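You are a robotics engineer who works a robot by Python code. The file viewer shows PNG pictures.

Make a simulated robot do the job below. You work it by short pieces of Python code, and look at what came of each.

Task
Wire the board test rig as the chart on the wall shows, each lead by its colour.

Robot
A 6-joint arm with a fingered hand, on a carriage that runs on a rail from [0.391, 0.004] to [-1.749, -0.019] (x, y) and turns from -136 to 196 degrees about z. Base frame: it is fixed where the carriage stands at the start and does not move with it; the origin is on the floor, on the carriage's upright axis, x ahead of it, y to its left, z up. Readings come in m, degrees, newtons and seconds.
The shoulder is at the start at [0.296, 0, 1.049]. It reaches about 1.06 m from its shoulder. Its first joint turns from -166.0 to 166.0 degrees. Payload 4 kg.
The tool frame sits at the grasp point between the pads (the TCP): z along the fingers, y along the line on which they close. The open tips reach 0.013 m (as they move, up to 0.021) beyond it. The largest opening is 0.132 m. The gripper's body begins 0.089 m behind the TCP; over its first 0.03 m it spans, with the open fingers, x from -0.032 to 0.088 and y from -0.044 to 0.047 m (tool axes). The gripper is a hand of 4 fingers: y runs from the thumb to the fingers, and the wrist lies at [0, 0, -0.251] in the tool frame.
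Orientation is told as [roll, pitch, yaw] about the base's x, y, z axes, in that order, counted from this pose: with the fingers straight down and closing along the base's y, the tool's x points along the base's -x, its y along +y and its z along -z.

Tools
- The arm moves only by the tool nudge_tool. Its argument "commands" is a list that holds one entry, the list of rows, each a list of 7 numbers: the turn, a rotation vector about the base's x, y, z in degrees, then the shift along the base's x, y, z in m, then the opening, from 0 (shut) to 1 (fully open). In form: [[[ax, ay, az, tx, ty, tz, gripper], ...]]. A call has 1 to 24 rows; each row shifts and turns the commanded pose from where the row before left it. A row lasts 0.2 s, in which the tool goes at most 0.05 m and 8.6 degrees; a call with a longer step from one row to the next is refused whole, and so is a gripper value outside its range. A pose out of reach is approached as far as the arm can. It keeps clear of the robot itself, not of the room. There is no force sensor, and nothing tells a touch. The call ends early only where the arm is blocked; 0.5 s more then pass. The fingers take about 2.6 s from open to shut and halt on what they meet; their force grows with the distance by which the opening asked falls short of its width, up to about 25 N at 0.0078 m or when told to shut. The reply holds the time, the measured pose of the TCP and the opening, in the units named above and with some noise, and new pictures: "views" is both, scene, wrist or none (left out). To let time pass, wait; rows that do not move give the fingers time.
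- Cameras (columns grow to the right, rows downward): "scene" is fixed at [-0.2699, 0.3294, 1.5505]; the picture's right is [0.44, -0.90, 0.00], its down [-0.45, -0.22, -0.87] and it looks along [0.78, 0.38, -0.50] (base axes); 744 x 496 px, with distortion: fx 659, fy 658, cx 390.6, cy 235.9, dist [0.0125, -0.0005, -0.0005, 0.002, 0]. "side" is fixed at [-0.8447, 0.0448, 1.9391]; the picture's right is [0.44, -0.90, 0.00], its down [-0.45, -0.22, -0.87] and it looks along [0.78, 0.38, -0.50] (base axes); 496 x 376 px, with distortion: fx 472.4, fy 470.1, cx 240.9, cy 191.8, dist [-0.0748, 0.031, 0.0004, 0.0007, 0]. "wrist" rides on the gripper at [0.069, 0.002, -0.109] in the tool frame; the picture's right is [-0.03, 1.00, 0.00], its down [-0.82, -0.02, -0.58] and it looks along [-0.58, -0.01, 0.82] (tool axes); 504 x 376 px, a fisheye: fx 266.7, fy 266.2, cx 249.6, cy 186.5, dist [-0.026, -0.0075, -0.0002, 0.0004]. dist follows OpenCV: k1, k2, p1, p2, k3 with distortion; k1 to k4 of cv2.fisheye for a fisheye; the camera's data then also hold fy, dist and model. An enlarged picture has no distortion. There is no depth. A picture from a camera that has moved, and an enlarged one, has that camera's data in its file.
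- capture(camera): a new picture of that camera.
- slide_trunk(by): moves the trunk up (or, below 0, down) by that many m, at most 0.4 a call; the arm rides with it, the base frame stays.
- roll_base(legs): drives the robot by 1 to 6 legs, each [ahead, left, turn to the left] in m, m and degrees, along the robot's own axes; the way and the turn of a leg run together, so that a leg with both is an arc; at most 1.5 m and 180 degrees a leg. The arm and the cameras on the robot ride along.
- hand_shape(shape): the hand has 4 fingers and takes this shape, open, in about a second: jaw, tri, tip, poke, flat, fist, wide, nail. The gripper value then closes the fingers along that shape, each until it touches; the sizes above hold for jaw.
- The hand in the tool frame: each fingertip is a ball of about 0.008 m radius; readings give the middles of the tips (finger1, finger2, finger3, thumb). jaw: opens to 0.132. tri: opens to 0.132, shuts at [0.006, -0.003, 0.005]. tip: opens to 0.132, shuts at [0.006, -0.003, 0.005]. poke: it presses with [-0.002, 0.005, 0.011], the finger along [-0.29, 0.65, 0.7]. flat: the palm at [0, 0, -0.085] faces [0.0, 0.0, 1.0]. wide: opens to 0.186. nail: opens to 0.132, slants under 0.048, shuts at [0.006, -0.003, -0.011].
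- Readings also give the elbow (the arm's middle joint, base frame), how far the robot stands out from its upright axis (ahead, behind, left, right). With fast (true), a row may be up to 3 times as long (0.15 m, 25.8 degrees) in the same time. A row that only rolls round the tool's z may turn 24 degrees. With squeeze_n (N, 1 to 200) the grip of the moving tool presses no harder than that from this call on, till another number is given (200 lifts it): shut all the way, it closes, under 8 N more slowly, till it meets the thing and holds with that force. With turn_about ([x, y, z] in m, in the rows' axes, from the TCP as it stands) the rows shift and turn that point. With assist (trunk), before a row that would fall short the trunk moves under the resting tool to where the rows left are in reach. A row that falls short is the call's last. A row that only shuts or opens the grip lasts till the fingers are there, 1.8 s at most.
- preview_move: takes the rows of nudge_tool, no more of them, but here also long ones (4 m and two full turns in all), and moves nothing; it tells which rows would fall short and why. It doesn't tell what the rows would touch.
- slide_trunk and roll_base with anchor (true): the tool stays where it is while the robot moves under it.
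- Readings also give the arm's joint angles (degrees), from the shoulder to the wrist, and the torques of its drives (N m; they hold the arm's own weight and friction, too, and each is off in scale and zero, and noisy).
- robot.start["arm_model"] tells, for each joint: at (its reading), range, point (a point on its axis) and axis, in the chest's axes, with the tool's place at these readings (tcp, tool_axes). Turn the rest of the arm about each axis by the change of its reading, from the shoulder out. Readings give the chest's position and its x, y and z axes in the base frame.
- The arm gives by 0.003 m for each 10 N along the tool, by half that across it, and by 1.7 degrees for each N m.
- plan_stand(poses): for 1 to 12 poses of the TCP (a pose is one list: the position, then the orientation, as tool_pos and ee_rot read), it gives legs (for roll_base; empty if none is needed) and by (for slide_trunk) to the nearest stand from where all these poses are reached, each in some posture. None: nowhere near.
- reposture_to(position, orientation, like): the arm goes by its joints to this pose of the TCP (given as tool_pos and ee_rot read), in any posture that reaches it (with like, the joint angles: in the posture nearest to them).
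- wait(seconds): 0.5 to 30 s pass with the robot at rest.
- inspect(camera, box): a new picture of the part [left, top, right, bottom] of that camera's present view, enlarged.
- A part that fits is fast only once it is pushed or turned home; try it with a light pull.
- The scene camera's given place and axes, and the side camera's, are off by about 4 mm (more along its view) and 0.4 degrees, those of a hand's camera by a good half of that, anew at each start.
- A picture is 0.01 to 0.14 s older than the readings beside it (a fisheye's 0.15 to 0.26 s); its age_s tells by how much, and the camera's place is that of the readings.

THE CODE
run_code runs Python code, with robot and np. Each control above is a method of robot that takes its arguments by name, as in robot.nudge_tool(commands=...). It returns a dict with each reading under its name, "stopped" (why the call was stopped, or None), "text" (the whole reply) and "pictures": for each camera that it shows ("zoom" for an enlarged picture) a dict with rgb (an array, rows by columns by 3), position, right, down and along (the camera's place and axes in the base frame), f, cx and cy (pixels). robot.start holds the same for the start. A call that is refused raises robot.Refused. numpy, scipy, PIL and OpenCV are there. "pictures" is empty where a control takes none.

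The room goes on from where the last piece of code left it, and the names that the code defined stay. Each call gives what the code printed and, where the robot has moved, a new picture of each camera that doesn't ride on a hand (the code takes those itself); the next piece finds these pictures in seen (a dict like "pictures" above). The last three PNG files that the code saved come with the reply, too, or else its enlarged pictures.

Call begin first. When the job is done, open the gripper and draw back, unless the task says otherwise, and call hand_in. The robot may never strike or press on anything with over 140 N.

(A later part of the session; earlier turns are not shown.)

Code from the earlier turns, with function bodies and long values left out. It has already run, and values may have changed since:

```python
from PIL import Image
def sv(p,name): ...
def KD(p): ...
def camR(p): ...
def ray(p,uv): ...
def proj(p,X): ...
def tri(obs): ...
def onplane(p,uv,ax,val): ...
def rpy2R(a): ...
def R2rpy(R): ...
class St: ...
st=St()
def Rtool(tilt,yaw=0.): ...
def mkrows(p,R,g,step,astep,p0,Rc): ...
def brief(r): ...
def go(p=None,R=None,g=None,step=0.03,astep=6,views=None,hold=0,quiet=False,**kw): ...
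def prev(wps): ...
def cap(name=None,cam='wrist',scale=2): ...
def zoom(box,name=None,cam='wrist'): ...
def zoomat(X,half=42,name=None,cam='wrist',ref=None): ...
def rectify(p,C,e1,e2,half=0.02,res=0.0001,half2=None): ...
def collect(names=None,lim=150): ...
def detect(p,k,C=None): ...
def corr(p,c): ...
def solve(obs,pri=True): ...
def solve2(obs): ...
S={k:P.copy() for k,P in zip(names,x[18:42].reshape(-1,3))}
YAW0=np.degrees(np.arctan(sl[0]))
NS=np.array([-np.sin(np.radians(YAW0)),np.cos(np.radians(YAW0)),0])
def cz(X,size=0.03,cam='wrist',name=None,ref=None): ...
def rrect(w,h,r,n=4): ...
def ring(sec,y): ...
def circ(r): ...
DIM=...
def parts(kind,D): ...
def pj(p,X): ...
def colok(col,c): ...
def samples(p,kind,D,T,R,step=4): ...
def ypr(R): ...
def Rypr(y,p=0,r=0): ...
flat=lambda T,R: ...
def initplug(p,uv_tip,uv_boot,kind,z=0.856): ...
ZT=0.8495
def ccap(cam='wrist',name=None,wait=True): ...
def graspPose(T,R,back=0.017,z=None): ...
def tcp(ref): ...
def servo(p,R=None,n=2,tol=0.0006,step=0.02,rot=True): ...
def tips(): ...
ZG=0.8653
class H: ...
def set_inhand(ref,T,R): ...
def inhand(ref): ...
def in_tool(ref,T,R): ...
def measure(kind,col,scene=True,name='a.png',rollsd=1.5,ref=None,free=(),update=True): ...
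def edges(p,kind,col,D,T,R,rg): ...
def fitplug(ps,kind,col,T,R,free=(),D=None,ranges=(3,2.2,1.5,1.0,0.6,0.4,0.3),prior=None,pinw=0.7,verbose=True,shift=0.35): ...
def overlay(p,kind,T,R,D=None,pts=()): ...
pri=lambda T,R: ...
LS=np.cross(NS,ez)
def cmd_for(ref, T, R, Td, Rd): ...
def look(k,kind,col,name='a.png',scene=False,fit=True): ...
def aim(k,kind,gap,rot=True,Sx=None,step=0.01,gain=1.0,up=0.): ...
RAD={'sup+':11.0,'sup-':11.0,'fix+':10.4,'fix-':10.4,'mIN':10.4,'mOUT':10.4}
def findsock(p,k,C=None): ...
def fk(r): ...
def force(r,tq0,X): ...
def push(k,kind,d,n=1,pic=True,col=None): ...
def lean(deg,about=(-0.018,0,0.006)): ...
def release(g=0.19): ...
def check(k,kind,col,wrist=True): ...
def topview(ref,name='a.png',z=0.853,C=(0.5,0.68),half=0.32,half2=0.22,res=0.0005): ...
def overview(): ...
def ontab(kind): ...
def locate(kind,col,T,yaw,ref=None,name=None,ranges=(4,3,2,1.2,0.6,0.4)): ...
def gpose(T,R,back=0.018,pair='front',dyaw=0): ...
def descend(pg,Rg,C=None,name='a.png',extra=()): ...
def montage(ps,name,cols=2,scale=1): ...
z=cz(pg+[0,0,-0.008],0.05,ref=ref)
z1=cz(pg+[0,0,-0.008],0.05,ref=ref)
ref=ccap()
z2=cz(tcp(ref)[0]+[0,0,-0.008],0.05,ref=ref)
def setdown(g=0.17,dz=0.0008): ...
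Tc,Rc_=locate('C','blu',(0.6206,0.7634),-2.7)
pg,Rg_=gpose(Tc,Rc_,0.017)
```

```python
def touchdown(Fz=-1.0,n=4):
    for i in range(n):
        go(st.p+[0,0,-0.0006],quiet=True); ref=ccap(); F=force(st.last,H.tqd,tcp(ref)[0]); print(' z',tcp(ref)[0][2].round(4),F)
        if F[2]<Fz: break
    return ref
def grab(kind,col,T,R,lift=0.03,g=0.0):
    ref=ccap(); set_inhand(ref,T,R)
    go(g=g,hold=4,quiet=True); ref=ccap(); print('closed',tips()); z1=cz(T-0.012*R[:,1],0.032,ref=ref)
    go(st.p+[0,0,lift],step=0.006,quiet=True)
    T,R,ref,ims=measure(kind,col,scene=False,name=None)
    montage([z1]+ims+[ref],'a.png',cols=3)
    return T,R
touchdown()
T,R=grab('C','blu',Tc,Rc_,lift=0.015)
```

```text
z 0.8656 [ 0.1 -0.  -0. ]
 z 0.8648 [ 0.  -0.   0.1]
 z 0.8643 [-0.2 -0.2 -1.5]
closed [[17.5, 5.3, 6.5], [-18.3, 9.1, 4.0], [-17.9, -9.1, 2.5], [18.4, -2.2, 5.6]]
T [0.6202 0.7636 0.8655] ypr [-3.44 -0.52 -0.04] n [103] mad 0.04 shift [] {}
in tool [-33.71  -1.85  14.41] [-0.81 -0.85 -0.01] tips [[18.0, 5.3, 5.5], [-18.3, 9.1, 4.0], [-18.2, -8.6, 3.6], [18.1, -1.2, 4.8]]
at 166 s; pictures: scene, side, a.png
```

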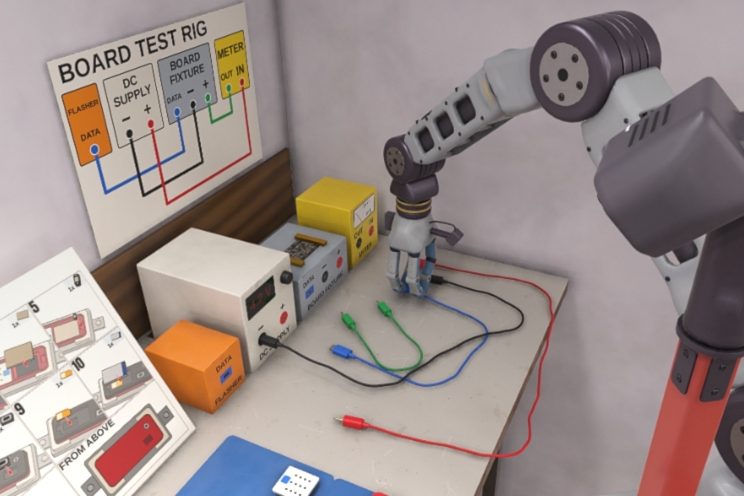

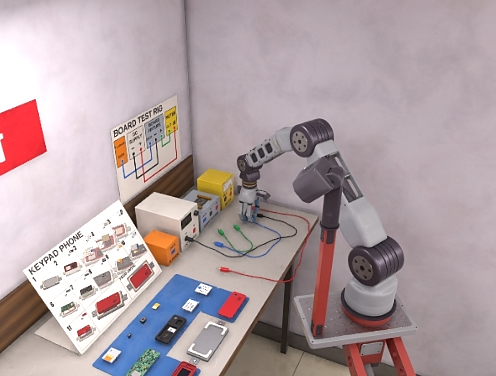

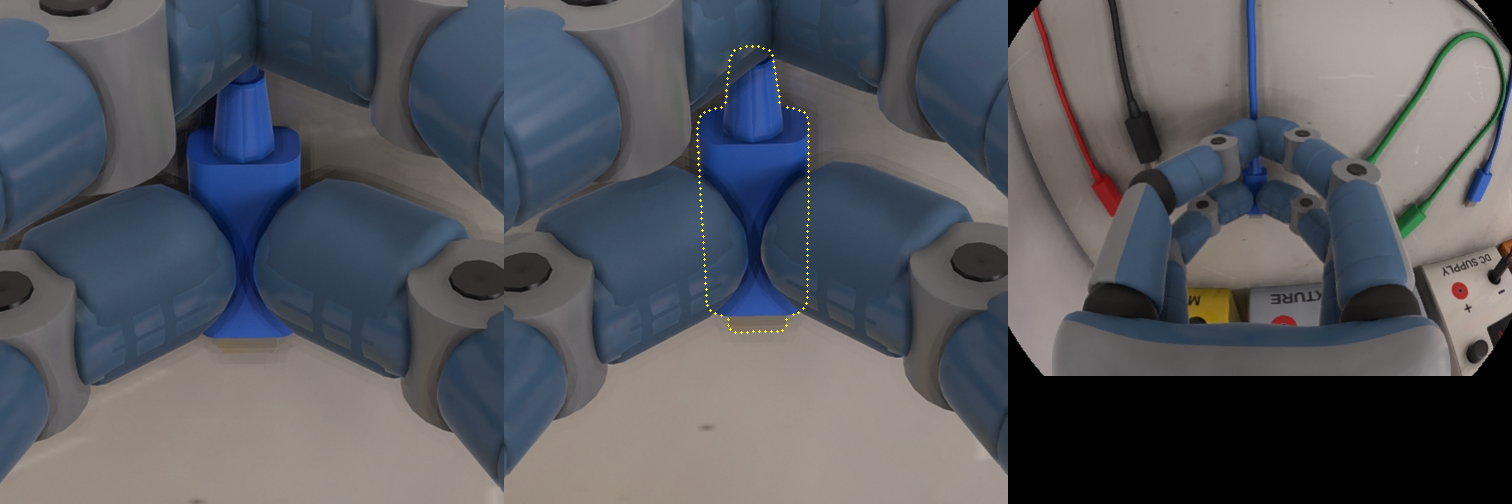

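```python
go(st.p+[0,0,-0.005],step=0.004,quiet=True)
go(st.p+[-0.002,-0.063,0],step=0.008,quiet=True)
T,R,ref,ims=measure('C','blu',scene=False,name=None)
dz=T[2]-ZT-0.0045; print(dz)
tq=np.array(st.last['joint torques'])
go(st.p+[0,0,-dz+0.0005],step=0.003,quiet=True); ref=ccap(); print(force(st.last,tq,T),tcp(ref)[0])
go(g=0.19,hold=4,quiet=True); ref=ccap(); z=cz(T-0.012*R[:,1],0.04,ref=ref)
go(st.p+[0,0,0.03],step=0.008,quiet=True); go(st.p+[0,0,0.03],quiet=True)
go([0.55,0.735,0.93],Rtool(0,-34.6),g=0.2,hold=1)
Tg2,Rg2=locate('ban','grn',(0.5664,0.7672),-34.6)
montage(ims+[z,H.loc,ccap()],'a.png',cols=2)
```

```text
T [0.6177 0.7011 0.8611] ypr [-3.54 -0.69 -0.08] n [104] mad 0.025 shift [] {}
in tool [-33.44  -1.8   14.  ] [-0.82 -0.95 -0.12] tips [[18.0, 5.3, 5.5], [-18.3, 9.1, 4.0], [-18.2, -8.6, 3.6], [18.1, -1.2, 4.8]]
0.007052725372288464
[-0.1 -0.   0.4] [0.6145 0.6659 0.8683]
t 176.0 pos [0.5508, 0.736, 0.9325] err [0.8 1.  2.5] rot [-0.3, -0.2, 55.6] w 0.0269 tq [1.03, -23.41, -0.67, -8.68, 0.1, -0.15, -0.15] 
T [0.5673 0.7649 0.856 ] ypr [-34.64  -0.     0.  ] n [257] mad 0.044 shift [] {}
at 177 s; pictures: scene, side, a.png
```

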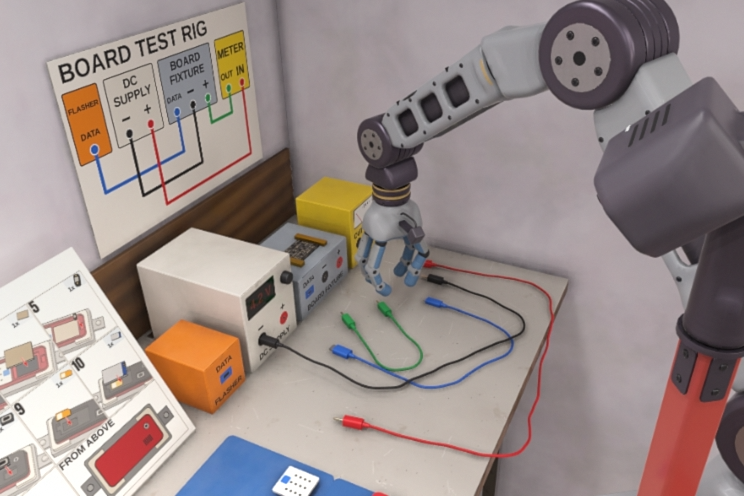

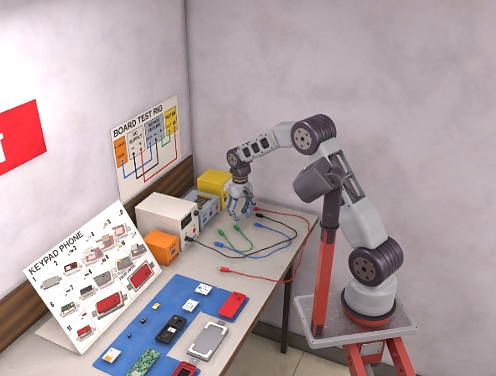

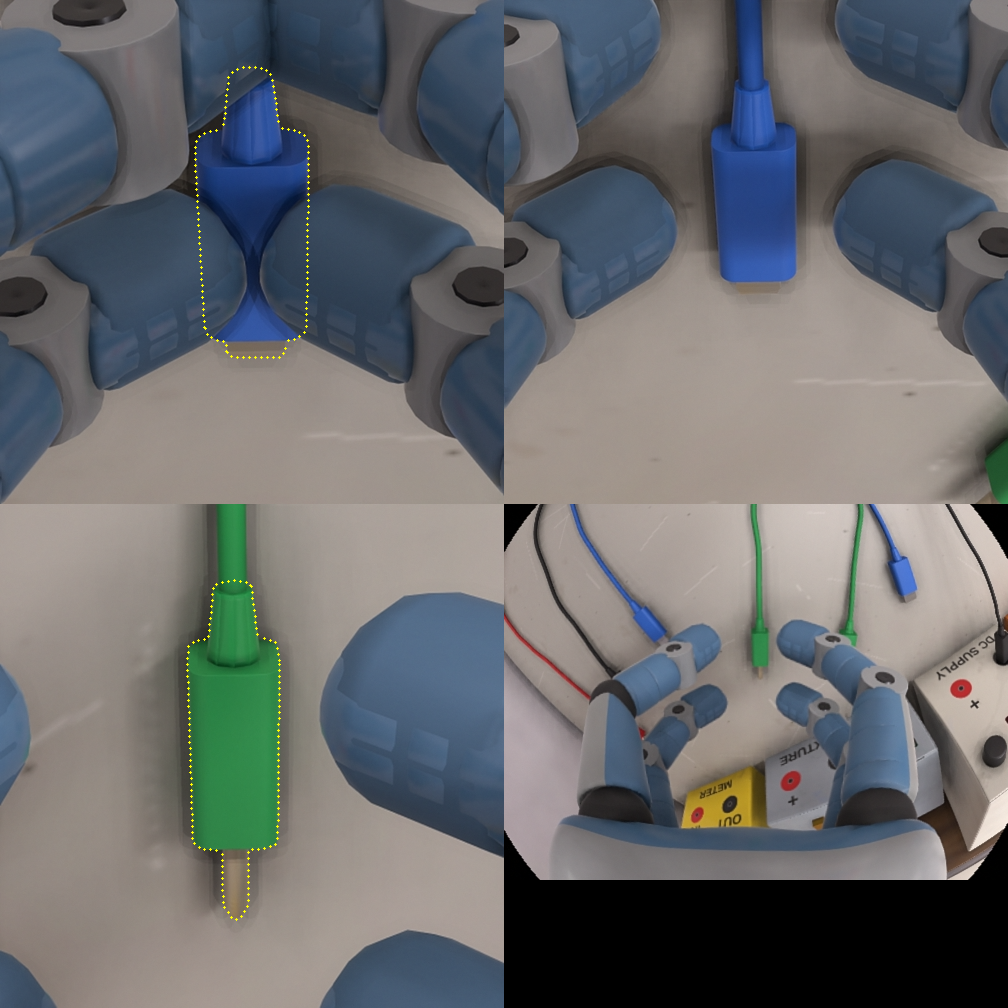

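```python
pg,Rg_=gpose(Tg2,Rg2,0.018)
descend(pg,Rg_,name='b.png')
T,R=grab('ban','grn',Tg2,Rg2,lift=0.03)
```

```text
tcp [0.543  0.7356 0.8818] err mm [-3.1 -0.1 -1.5] rpy [-0.36 -0.08 55.62] tq [0.84, -24.2, -0.73, -8.48, 0.01, -0.1, -0.13]
tcp [0.5471 0.7357 0.8701] err mm [ 0.9 -0.  -0.2] rpy [ 0.26  0.13 55.15] tq [0.66, -24.15, -0.64, -8.44, -0.01, -0.08, -0.12]
down [0.0002 0.0008 0.001 ] F [ 0.   0.1 -0.1] [[17.6, 20.8, 5.9], [-18.3, 21.9, 5.3], [-17.3, -21.0, 5.3], [17.9, -20.7, 6.3]]
closed [[18.0, 5.0, 6.2], [-18.3, 11.1, 4.4], [-18.7, -10.9, 4.8], [17.8, -3.2, 5.0]]
T [0.5681 0.7653 0.8841] ypr [-34.11  -0.62  -1.21] n [162] mad 0.041 shift [] {}
in tool [-36.67  -1.27  11.89] [ 0.77 -0.47 -1.5 ] tips [[18.0, 5.0, 6.2], [-18.3, 11.1, 4.4], [-18.7, -10.9, 4.8], [17.8, -3.2, 5.0]]
at 188 s; pictures: scene, side, b.png, a.png
```

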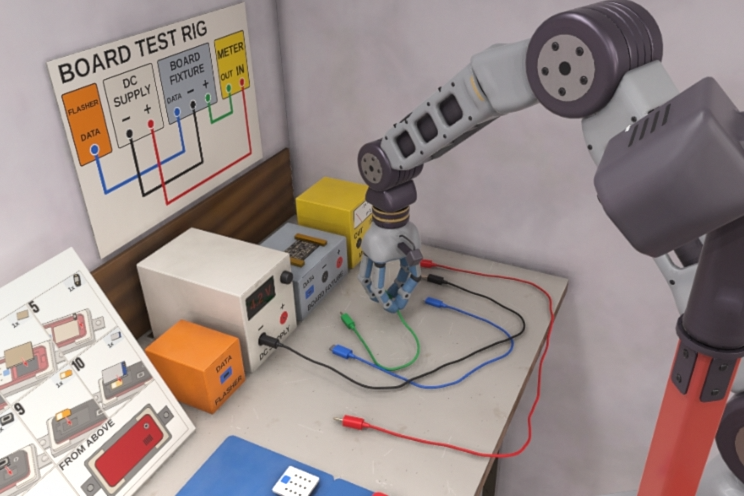

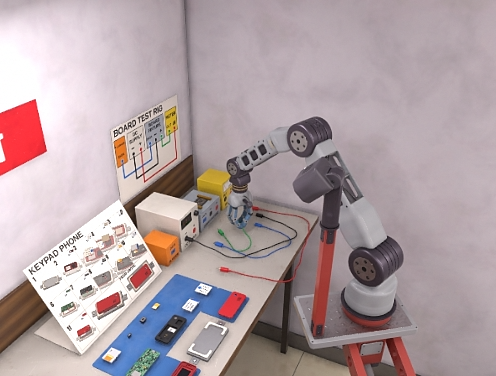

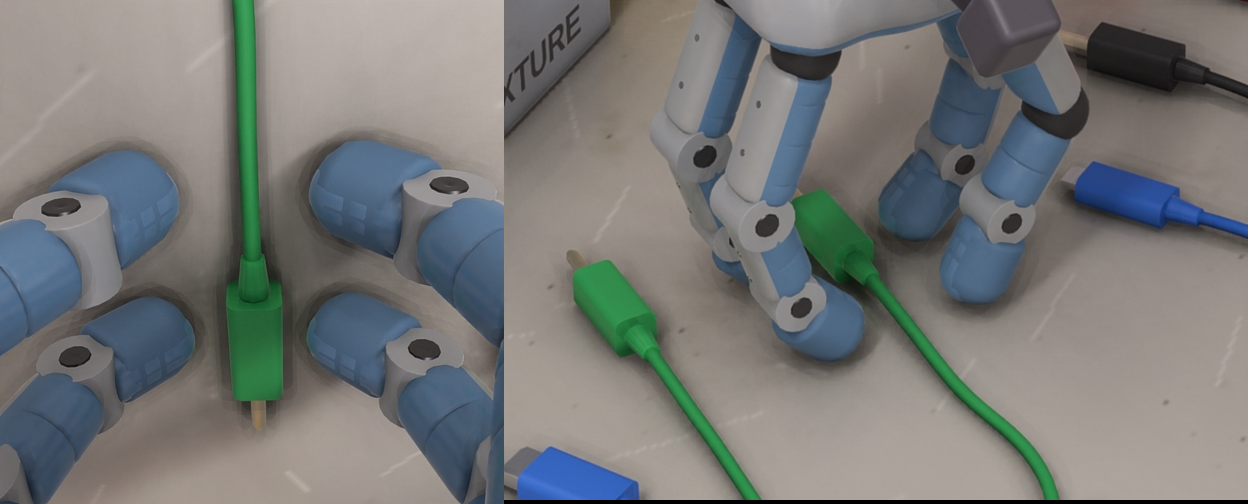

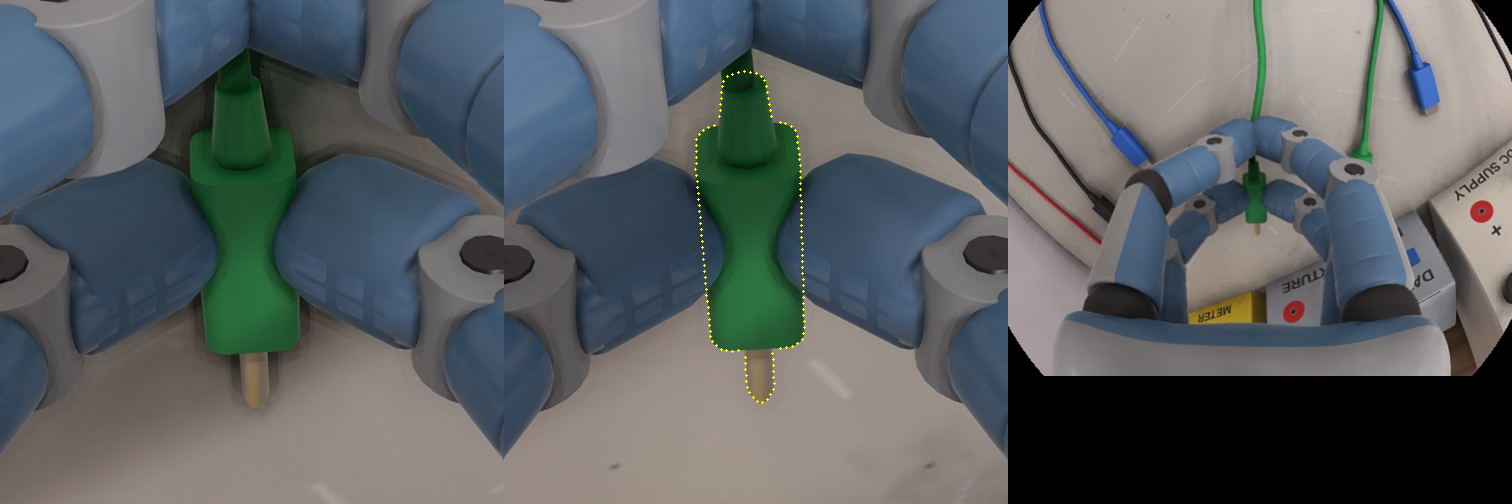

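```python
go([0.60,0.76,0.908],Rtool(0,-15),step=0.015,astep=4,quiet=True)
go([0.675,0.775,0.908],Rtool(0,22),step=0.015,astep=4)
T,R,ref,ims=measure('ban','grn',name=None)
H.ref=ref; H.T,H.Rw=T,R
aim('mOUT','ban',0.02,Sx=S['mOUT']); look('mOUT','ban','grn',name=None)
aim('mOUT','ban',0.008); look('mOUT','ban','grn',name=None); ims+=H.ims
aim('mOUT','ban',0.0015,rot=False); look('mOUT','ban','grn',name=None); ims+=H.ims
montage(ims,'a.png')
```

```text
t 196.4 pos [0.6757, 0.7779, 0.9102] err [0.7 2.9 2.2] rot [-0.1, 0.1, 111.7] w 0.0 tq [0.66, -28.09, -0.73, -9.29, -0.06, -0.17, -0.09] 
T [0.6635 0.8111 0.8962] ypr [23.82 -2.56  0.41] n [166, 118] mad 0.061 shift [[0.16, -0.07, 0.1]] {}
in tool [-36.28  -0.85  13.89] [ 2.09 -2.54  0.74] tips [[17.3, 5.2, 6.2], [-17.9, 12.0, 5.4], [-17.4, -12.5, 5.4], [17.7, -4.1, 5.2]]
tip-socket lat -1.92 ax -18.98 up -0.94 | ypr [ 0.6392 -0.63    0.77  ] | sock [-0.34 -0.   -0.1 ] 90 0.63 | tool [-36.18  -0.83  14.09] [ 2.3  -3.37  0.73] | tq [0.79, -28.7, -0.72, -9.49, 0.03, -0.15, -0.15]
tip-socket lat -0.44 ax -9.31 up 0.66 | ypr [-0.4208  0.06    0.48  ] | sock [ 0.06  0.   -0.68] 84 0.67 | tool [-36.18  -0.94  14.17] [ 2.04 -3.44  0.68] | tq [0.76, -28.77, -0.79, -9.74, 0.03, -0.16, -0.12]
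tip-socket lat 0.41 ax -1.31 up -1.61 | ypr [-0.1608 -0.32   -0.13  ] | sock [1.49 0.02 1.06] 84 0.59 | tool [-36.03  -0.83  14.46] [ 2.34 -3.75  0.14] | tq [0.84, -29.08, -0.71, -9.67, 0.02, -0.18, -0.12]
at 206 s; pictures: scene, side, a.png
```

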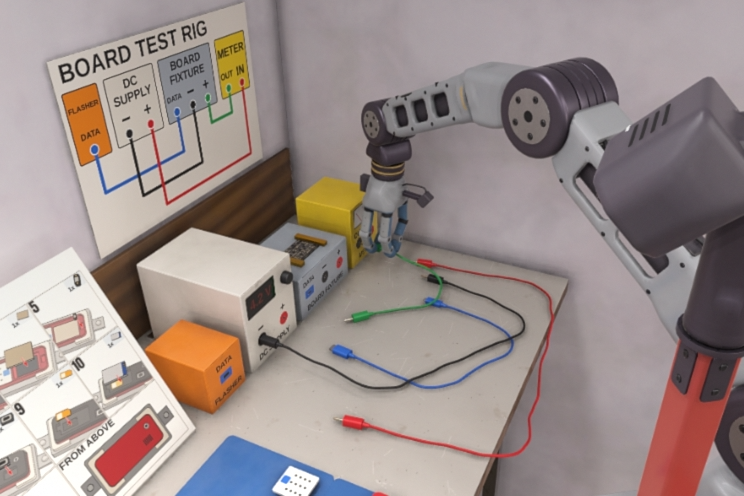

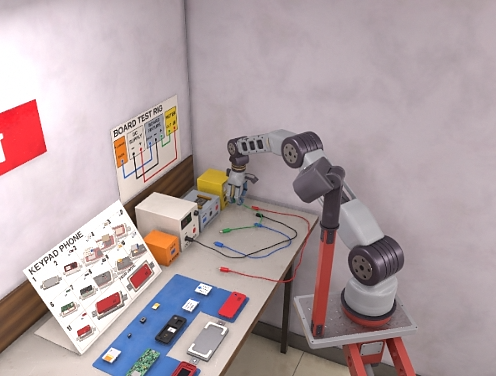

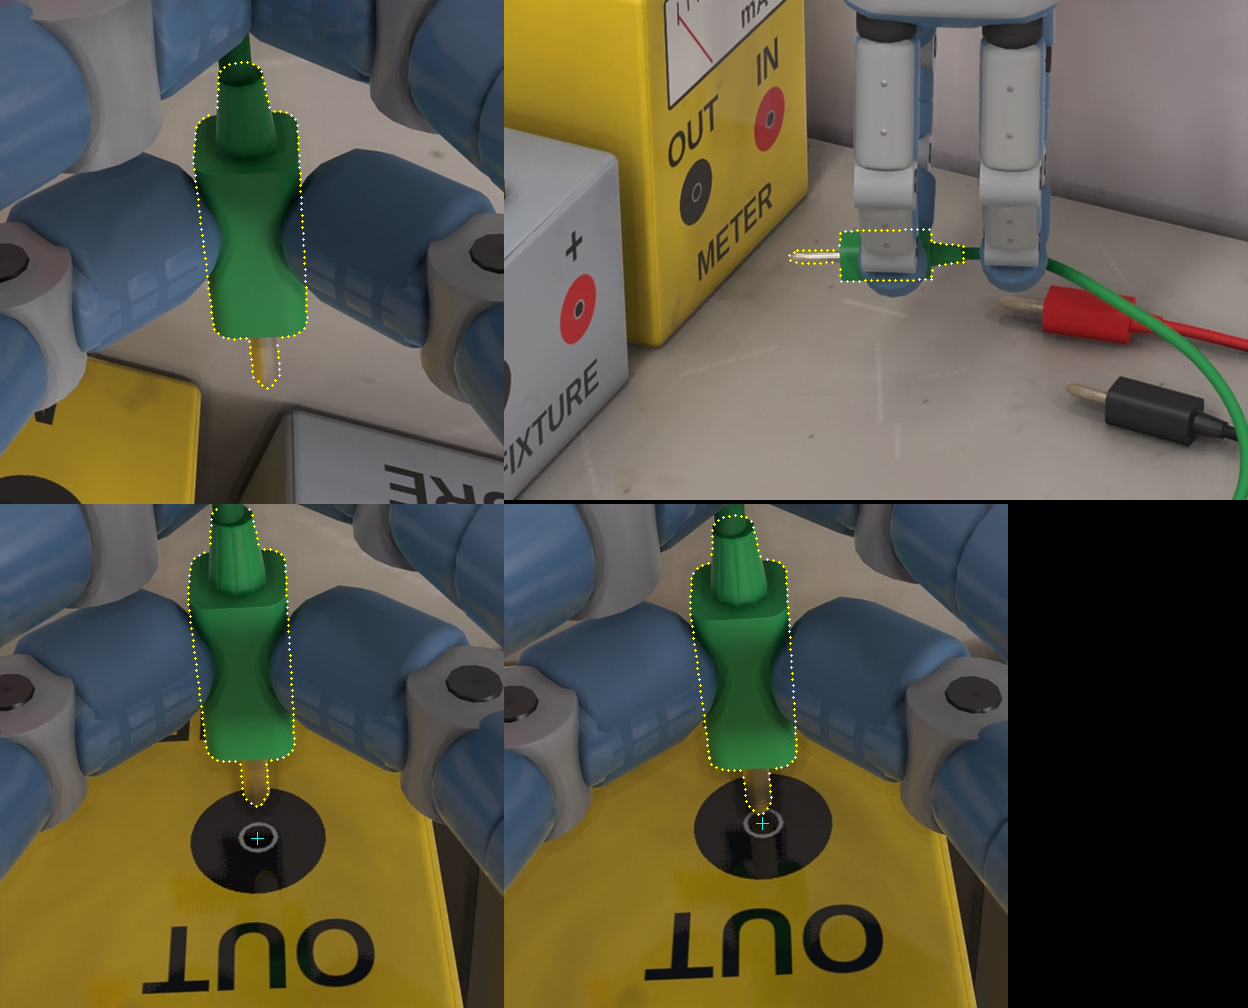

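```python
for k in RAD: RAD[k]=11.0
def fine(k,kind,col,gap=0.0012,n=4,tol=0.5):
    for i in range(n):
        aim(k,kind,gap,rot=False); e=look(k,kind,col,name=None)
        if abs(e@LS)<tol and abs(e[2])<tol: break
    montage(H.ims,'a.png',scale=1.5)
fine('mOUT','ban','grn',n=2)
```

```text
tip-socket lat 0.59 ax -2.80 up 0.49 | ypr [-0.0508 -1.35   -0.63  ] | sock [ 0.98  0.01 -0.42] 87 0.12 | tool [-35.74  -0.87  14.9 ] [ 2.47 -4.81 -0.42] | tq [0.84, -28.88, -0.81, -9.83, 0.02, -0.16, -0.13]
tip-socket lat -0.39 ax 0.35 up -0.98 | ypr [ 0.0092 -2.04   -0.92  ] | sock [ 0.52  0.01 -0.18] 77 0.03 | tool [-35.64  -0.84  15.15] [ 2.51 -5.43 -0.75] | tq [0.84, -29.22, -0.66, -9.92, 0.02, -0.16, -0.15]
at 214 s; pictures: scene, side, a.png
```

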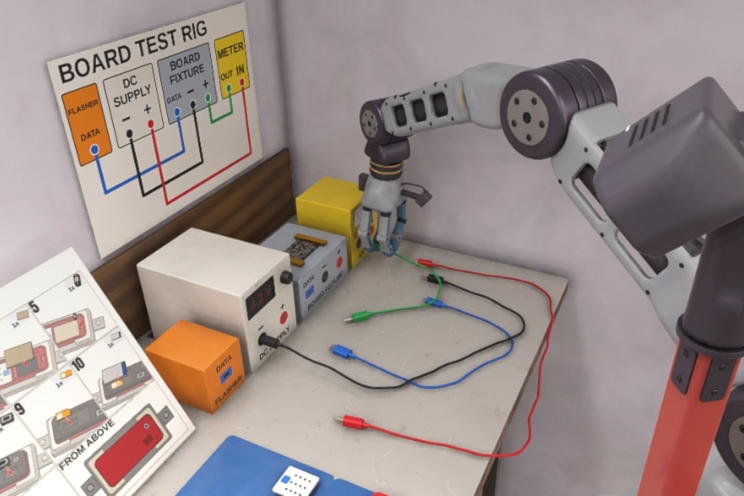

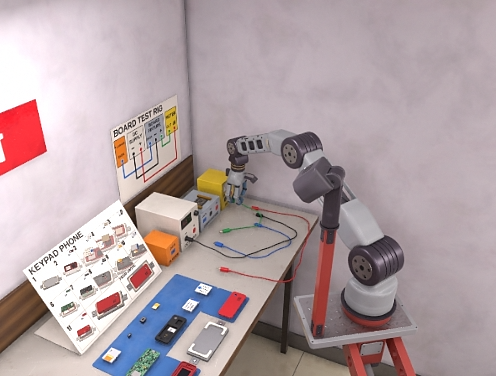

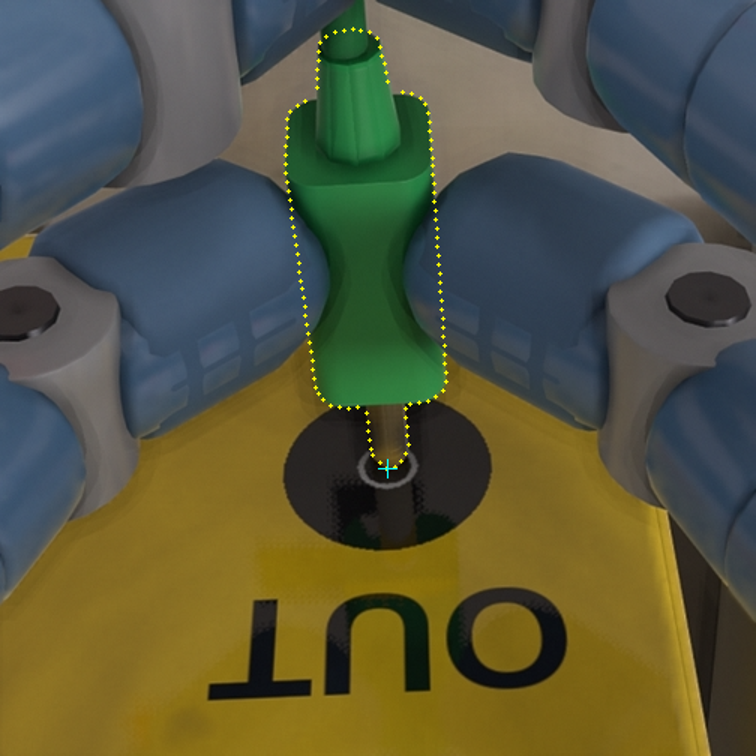

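```python
H.tq0=np.array(st.last['joint torques']); H.pics=[]; H.fmax=12
go(st.p+[0.0003,0,0.0011],quiet=True)
push('mOUT','ban',0.003,n=4)
montage(H.pics,'a.png',cols=3)
```

```text
face gap 12.0 lat 1.5 up 2.2 F [ 0.2  0.8 -0.3] tips [[-17.4, 11.4, 4.9], [-18.5, -10.7, 4.7]] cmd-act [-1.4 -3.3 -3. ]
face gap 11.7 lat 0.5 up 1.9 F [ 0.1  3.  -0.4] tips [[-17.4, 11.4, 4.9], [-18.5, -10.7, 4.7]] cmd-act [-0.4 -0.6 -2.9]
face gap 7.6 lat 0.4 up 0.1 F [ 0.3  2.7 -0.5] tips [[-17.4, 11.4, 4.9], [-18.5, -10.7, 4.7]] cmd-act [-0.3 -1.7 -1. ]
face gap 6.3 lat 1.7 up -0.0 F [ 0.5  5.8 -0.7] tips [[-17.4, 11.4, 4.9], [-18.5, -10.7, 4.7]] cmd-act [-1.6  0.  -1. ]
at 224 s; pictures: scene, side, a.png
```

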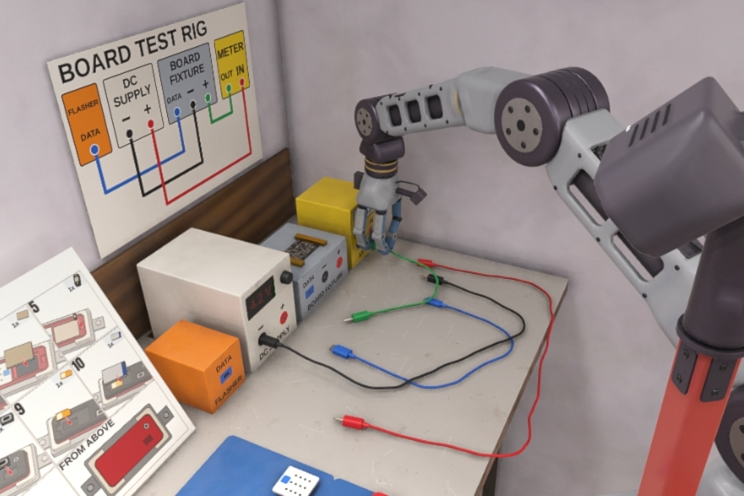

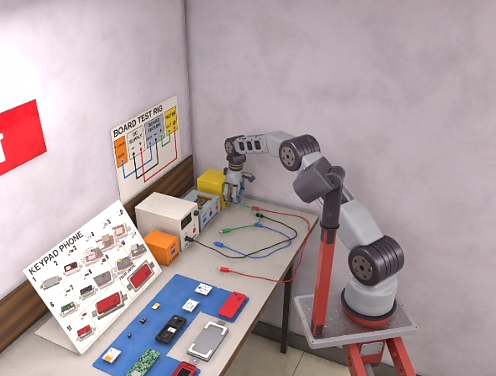

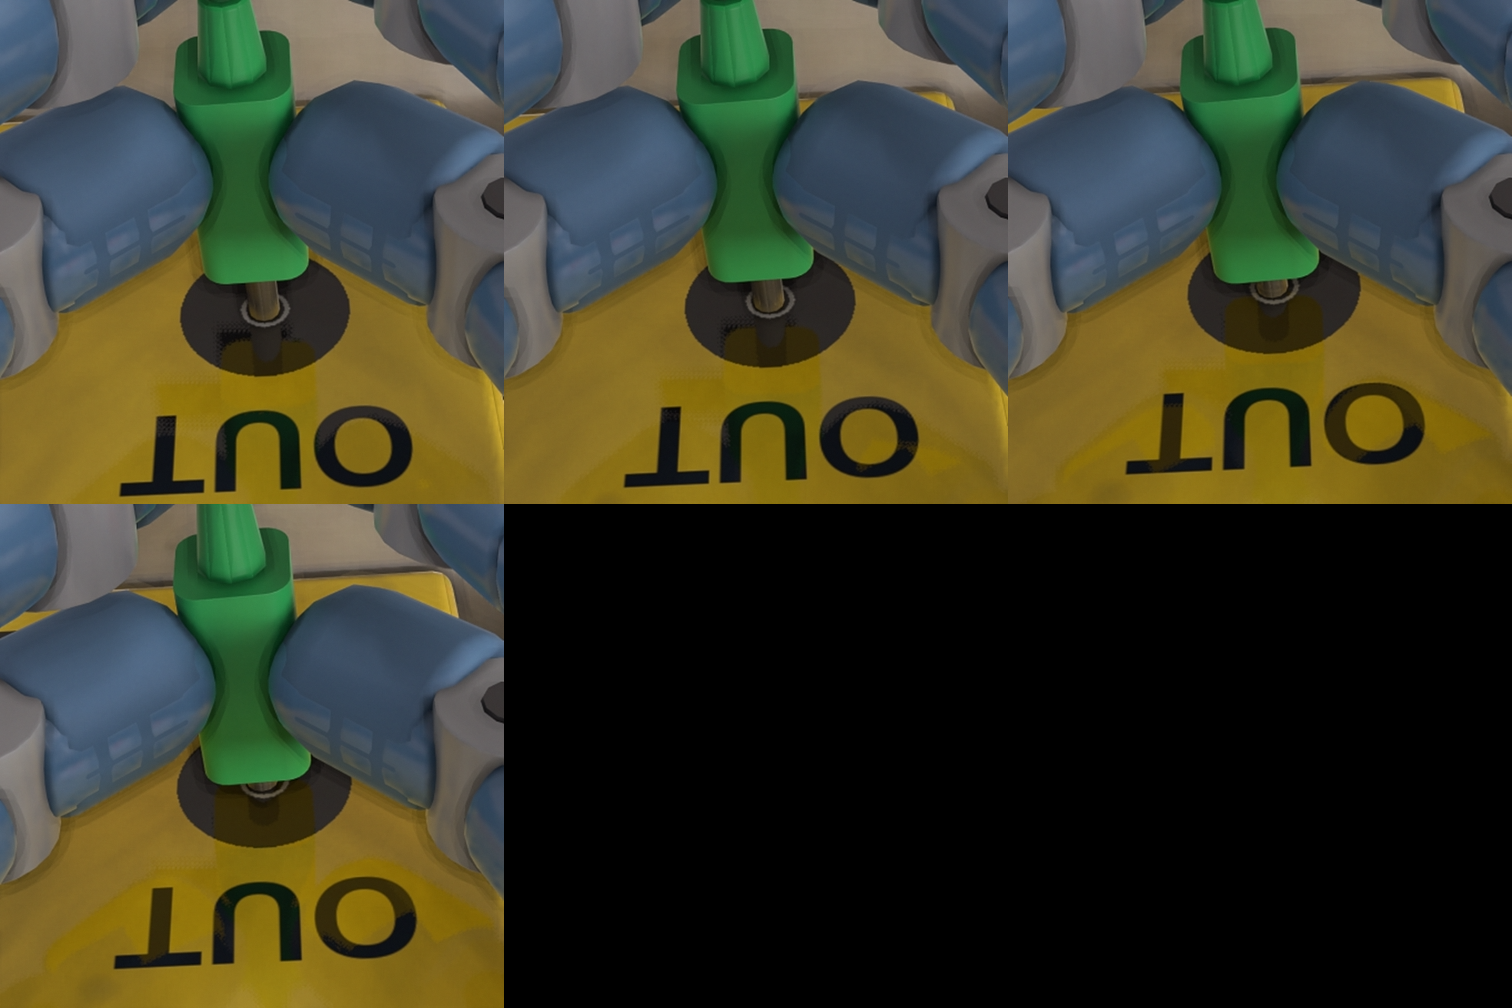

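```python
H.pics=[]; H.fmax=15
F=push('mOUT','ban',0.003,n=2)
if F[1]<15: push('mOUT','ban',0.002,n=4)
montage(H.pics,'a.png',cols=3)
```

```text
face gap 3.3 lat 1.7 up 2.3 F [ 1.2  6.9 -3. ] tips [[-18.4, 8.2, 4.6], [-17.3, -6.4, 4.3]] cmd-act [-1.6 -0.  -3.4]
face gap -3.2 lat 1.1 up 3.1 F [ 1.   2.1 -3.6] tips [[-17.6, 8.2, 4.0], [-17.3, -4.4, 1.3]] cmd-act [-0.9 -3.4 -4.1]
face gap -2.8 lat 0.8 up 3.2 F [ 2.   1.9 -3.1] tips [[-17.6, 8.2, 4.0], [-18.9, -3.6, 1.7]] cmd-act [-0.7 -1.  -4.2]
face gap -6.2 lat 1.3 up 5.0 F [ 1.8  2.2 -3.7] tips [[-18.1, 9.3, 4.5], [-18.9, -3.6, 1.7]] cmd-act [-1.2 -2.5 -6. ]
face gap -7.6 lat 1.1 up 4.5 F [ 1.9  3.  -5. ] tips [[-18.1, 9.3, 4.5], [-18.9, -3.6, 1.7]] cmd-act [-0.9 -1.9 -5.4]
face gap -8.5 lat 1.2 up 3.4 F [ 1.3  3.5 -4.9] tips [[-18.1, 9.3, 4.5], [-18.9, -3.6, 1.7]] cmd-act [-1.1 -0.8 -4.3]
at 231 s; pictures: scene, side, a.png
```

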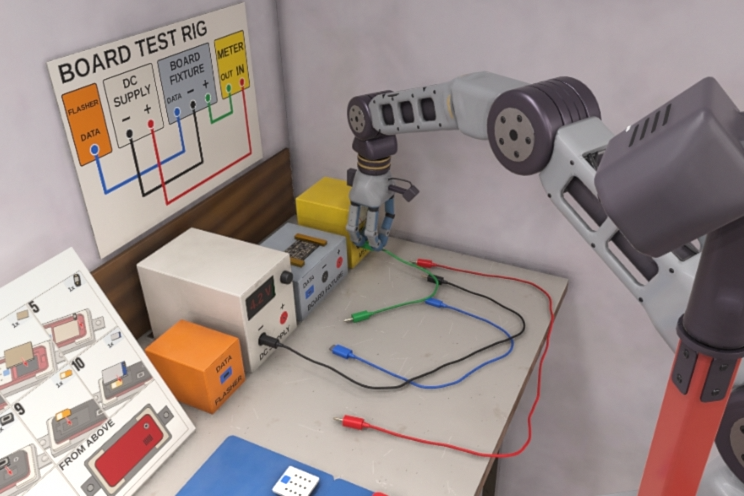

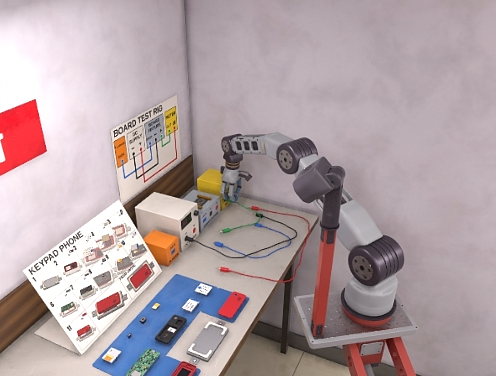

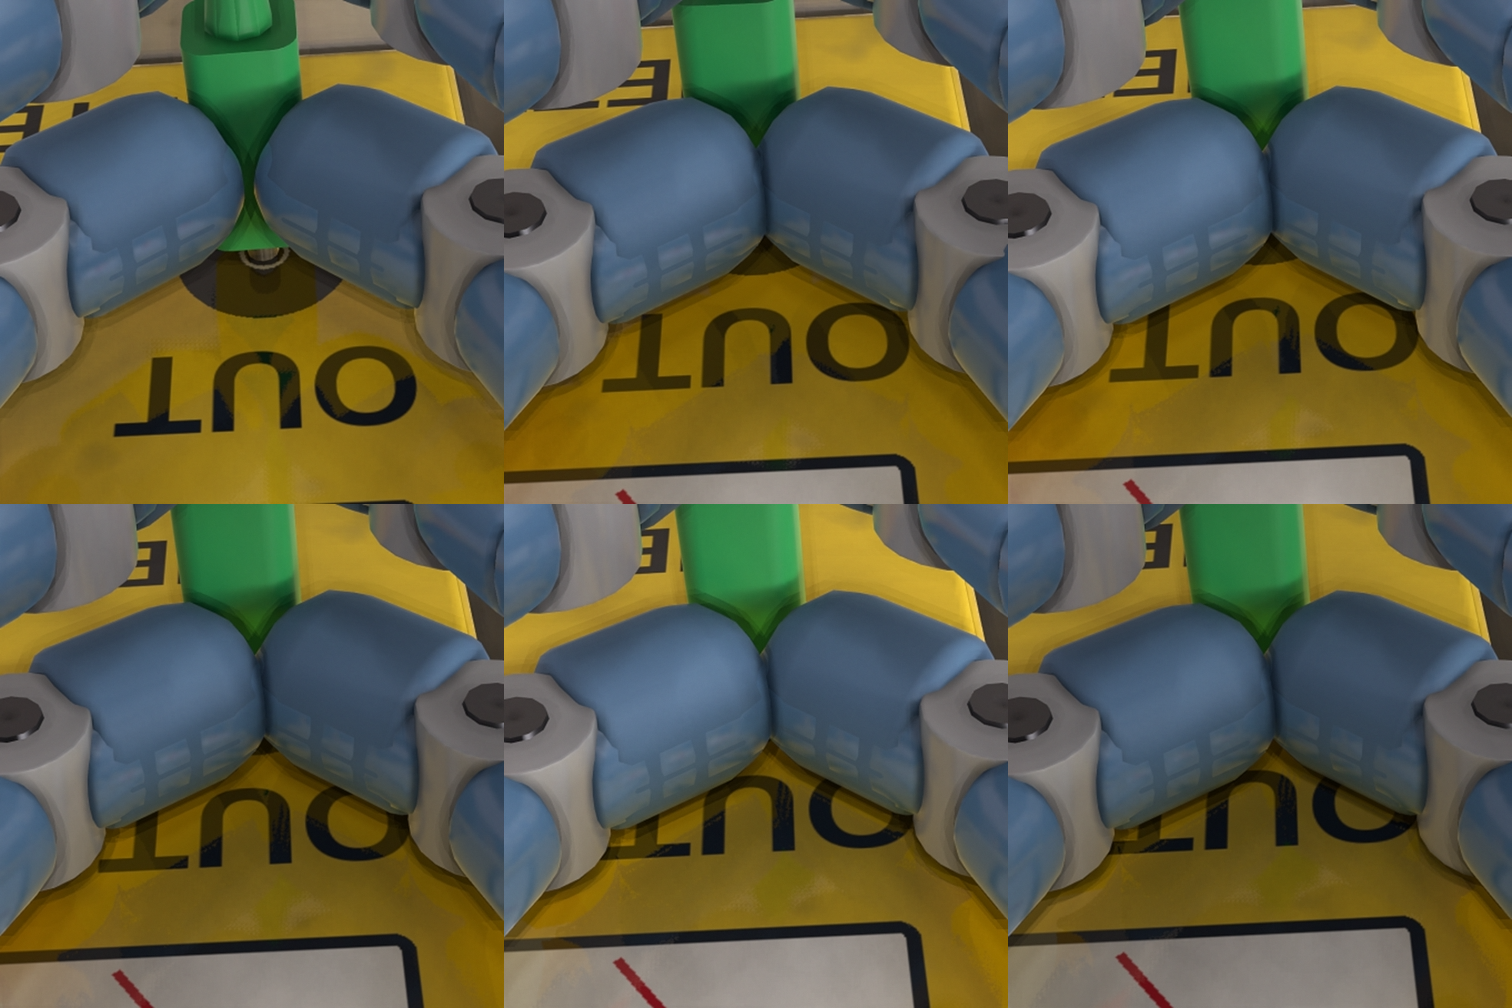

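```python
go(st.p+[0,-0.001,0.003],quiet=True)
go(g=0.2,hold=4,quiet=True)
go(st.p-0.014*NS+[0,0,0.003],step=0.005,quiet=True)
ref=ccap(); T0_=S['mOUT']-0.006*NS
ps=[cz(T0_-0.012*NS,0.036,ref=ref),cz(T0_-0.012*NS,0.03,'scene')]
T,R,_=fitplug(ps[:1],'ban','grn',T0_,Rypr(YAW0),pinw=0.0,prior=lambda T,R:np.r_[(T-S['mOUT'])[[0,2]]/0.0007])
print((T-S['mOUT'])*1000,in_tool(ref,T,R),tips())
montage([overlay(p,'ban',T,R) for p in ps],'a.png')
```

```text
T [0.6816 0.8676 0.8933] ypr [1.28 1.51 4.64] n [178] mad 0.045 shift [] {}
[ 0.0859 -5.0189 -0.505 ] (array([-34.21,   0.4 ,  23.24]), array([ 3.1 , -1.83,  4.88])) [[18.0, 20.8, 4.9], [-17.3, 21.1, 5.3], [-18.1, -20.5, 4.7], [17.8, -21.1, 5.3]]
at 235 s; pictures: scene, side, a.png
```

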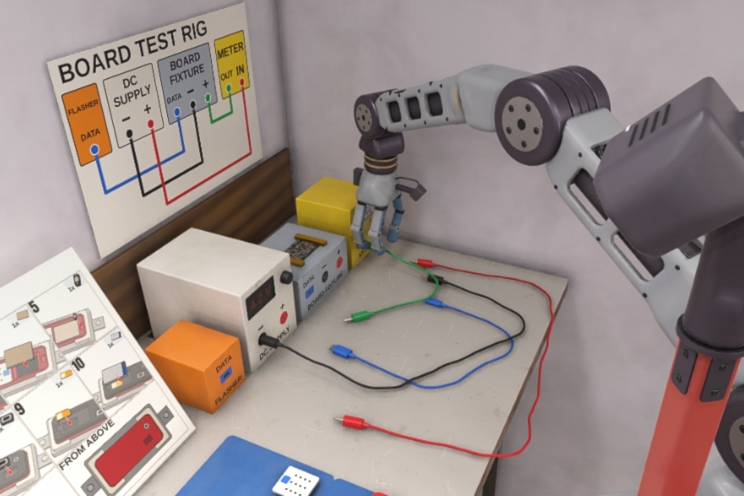

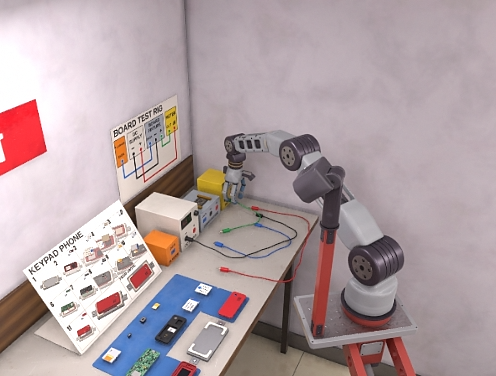

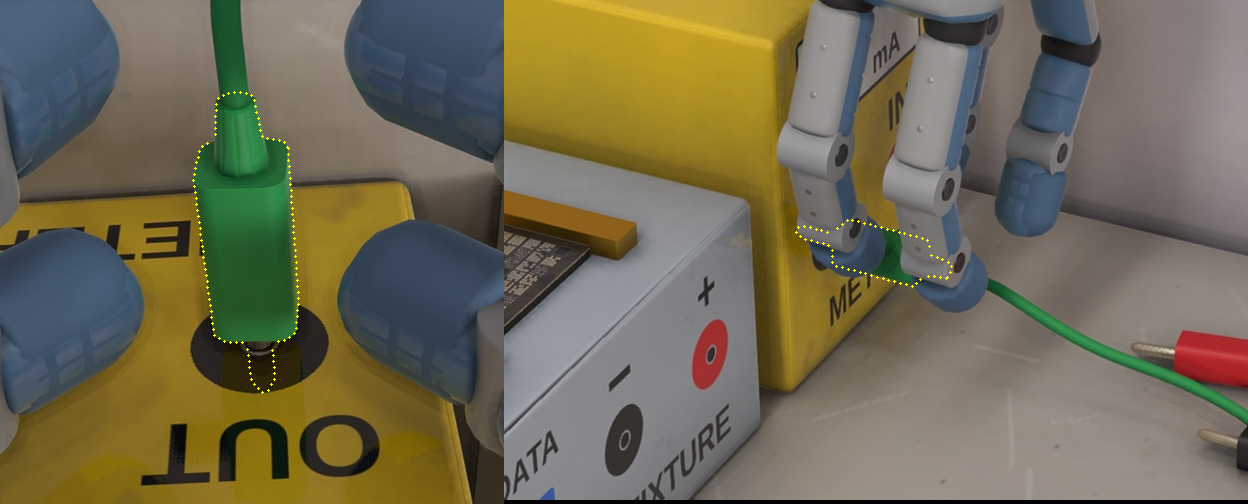

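```python
def regrip(kind,col,T,R,tz=0.007,tx=-0.0355,tilt=1.0):
    Rt=Rtool(tilt,YAW0); p=T-Rt@np.array([tx,-0.0008,tz])
    ref=servo(p,Rt,n=2,step=0.005)
    z=cz(T-0.012*NS,0.036,ref=ref)
    T,R,_=fitplug([z],kind,col,T,R,pinw=0.0,prior=lambda Tn,Rn:np.r_[(Tn-T)/0.0007],ranges=(2,1,0.5,0.3))
    tt,_=in_tool(ref,T,R); print('in tool',tt)
    if abs(tt[1]+0.8)>0.6: go(st.p+st.R@np.array([0,(tt[1]+0.8)/1000,0]),quiet=True); ref=ccap()
    H.tq0=np.array(st.last['joint torques']); set_inhand(ref,T,R)
    go(g=0.0,hold=4,quiet=True); ref=ccap(); print('closed',tips(),force(st.last,H.tq0,T))
    H.pics=[z,cz(T,0.03,ref=ref)]
def home(k,kind,d=0.002,n=8,fmax=16):
    H.fmax=99
    for i in range(n):
        F=push(k,kind,d,n=1)
        t=np.array(st.last['fingertips']); w=(t[1,1]-t[2,1])*1000
        if F[1]>fmax: return True
        if w<DIM[kind]['W']+16-10.5: print('slipping'); return False
    return False
regrip('ban','grn',T,R)
home('mOUT','ban',n=7)
montage(H.pics,'a.png',cols=3)
```

```text
tcp [0.6815 0.8326 0.8973] err mm [ 0.3  0.6 -2.5] rpy [ 0.08 -1.1  90.62] tq [0.79, -30.09, -0.69, -9.64, 0.01, -0.16, -0.12]
T [0.6818 0.867  0.8931] ypr [1.11 1.7  4.45] n [205] mad 0.068 shift [] {}
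in tool [-34.27  -0.72   4.85]
closed [[17.9, 4.2, 4.3], [-17.4, 12.1, 5.3], [-17.6, -10.1, 3.5], [18.5, -4.7, 4.7]] [ 0.1 -0.6  0.6]
face gap 5.0 lat 1.4 up -0.3 F [1.2 4.3 1. ] tips [[-17.4, 12.1, 5.3], [-17.6, -10.1, 3.5]] cmd-act [-1.8 -0.7 -1.6]
face gap 4.0 lat 2.4 up 0.1 F [1.1 8.5 1.2] tips [[-17.4, 12.1, 5.3], [-17.6, -10.1, 3.5]] cmd-act [-2.8  0.3 -2.1]
face gap 2.8 lat 2.3 up -0.0 F [ 1.5 10.9  0.6] tips [[-17.4, 12.1, 5.3], [-17.6, -10.1, 3.5]] cmd-act [-2.8  1.1 -2.1]
face gap 0.8 lat 2.5 up -0.7 F [1.3 8.5 0.7] tips [[-17.4, 12.1, 5.3], [-17.6, -10.1, 3.5]] cmd-act [-3.   1.1 -1.4]
face gap -1.9 lat 0.9 up -1.0 F [ 1.3  9.9 -0. ] tips [[-17.4, 12.1, 5.3], [-17.6, -10.1, 3.5]] cmd-act [-1.3  0.5 -1.1]
face gap -0.7 lat 0.9 up -2.0 F [ 2.2 16.1 -1. ] tips [[-17.4, 12.1, 5.3], [-17.6, -10.1, 3.5]] cmd-act [-1.4  3.6 -0.1]
at 247 s; pictures: scene, side, a.png
```

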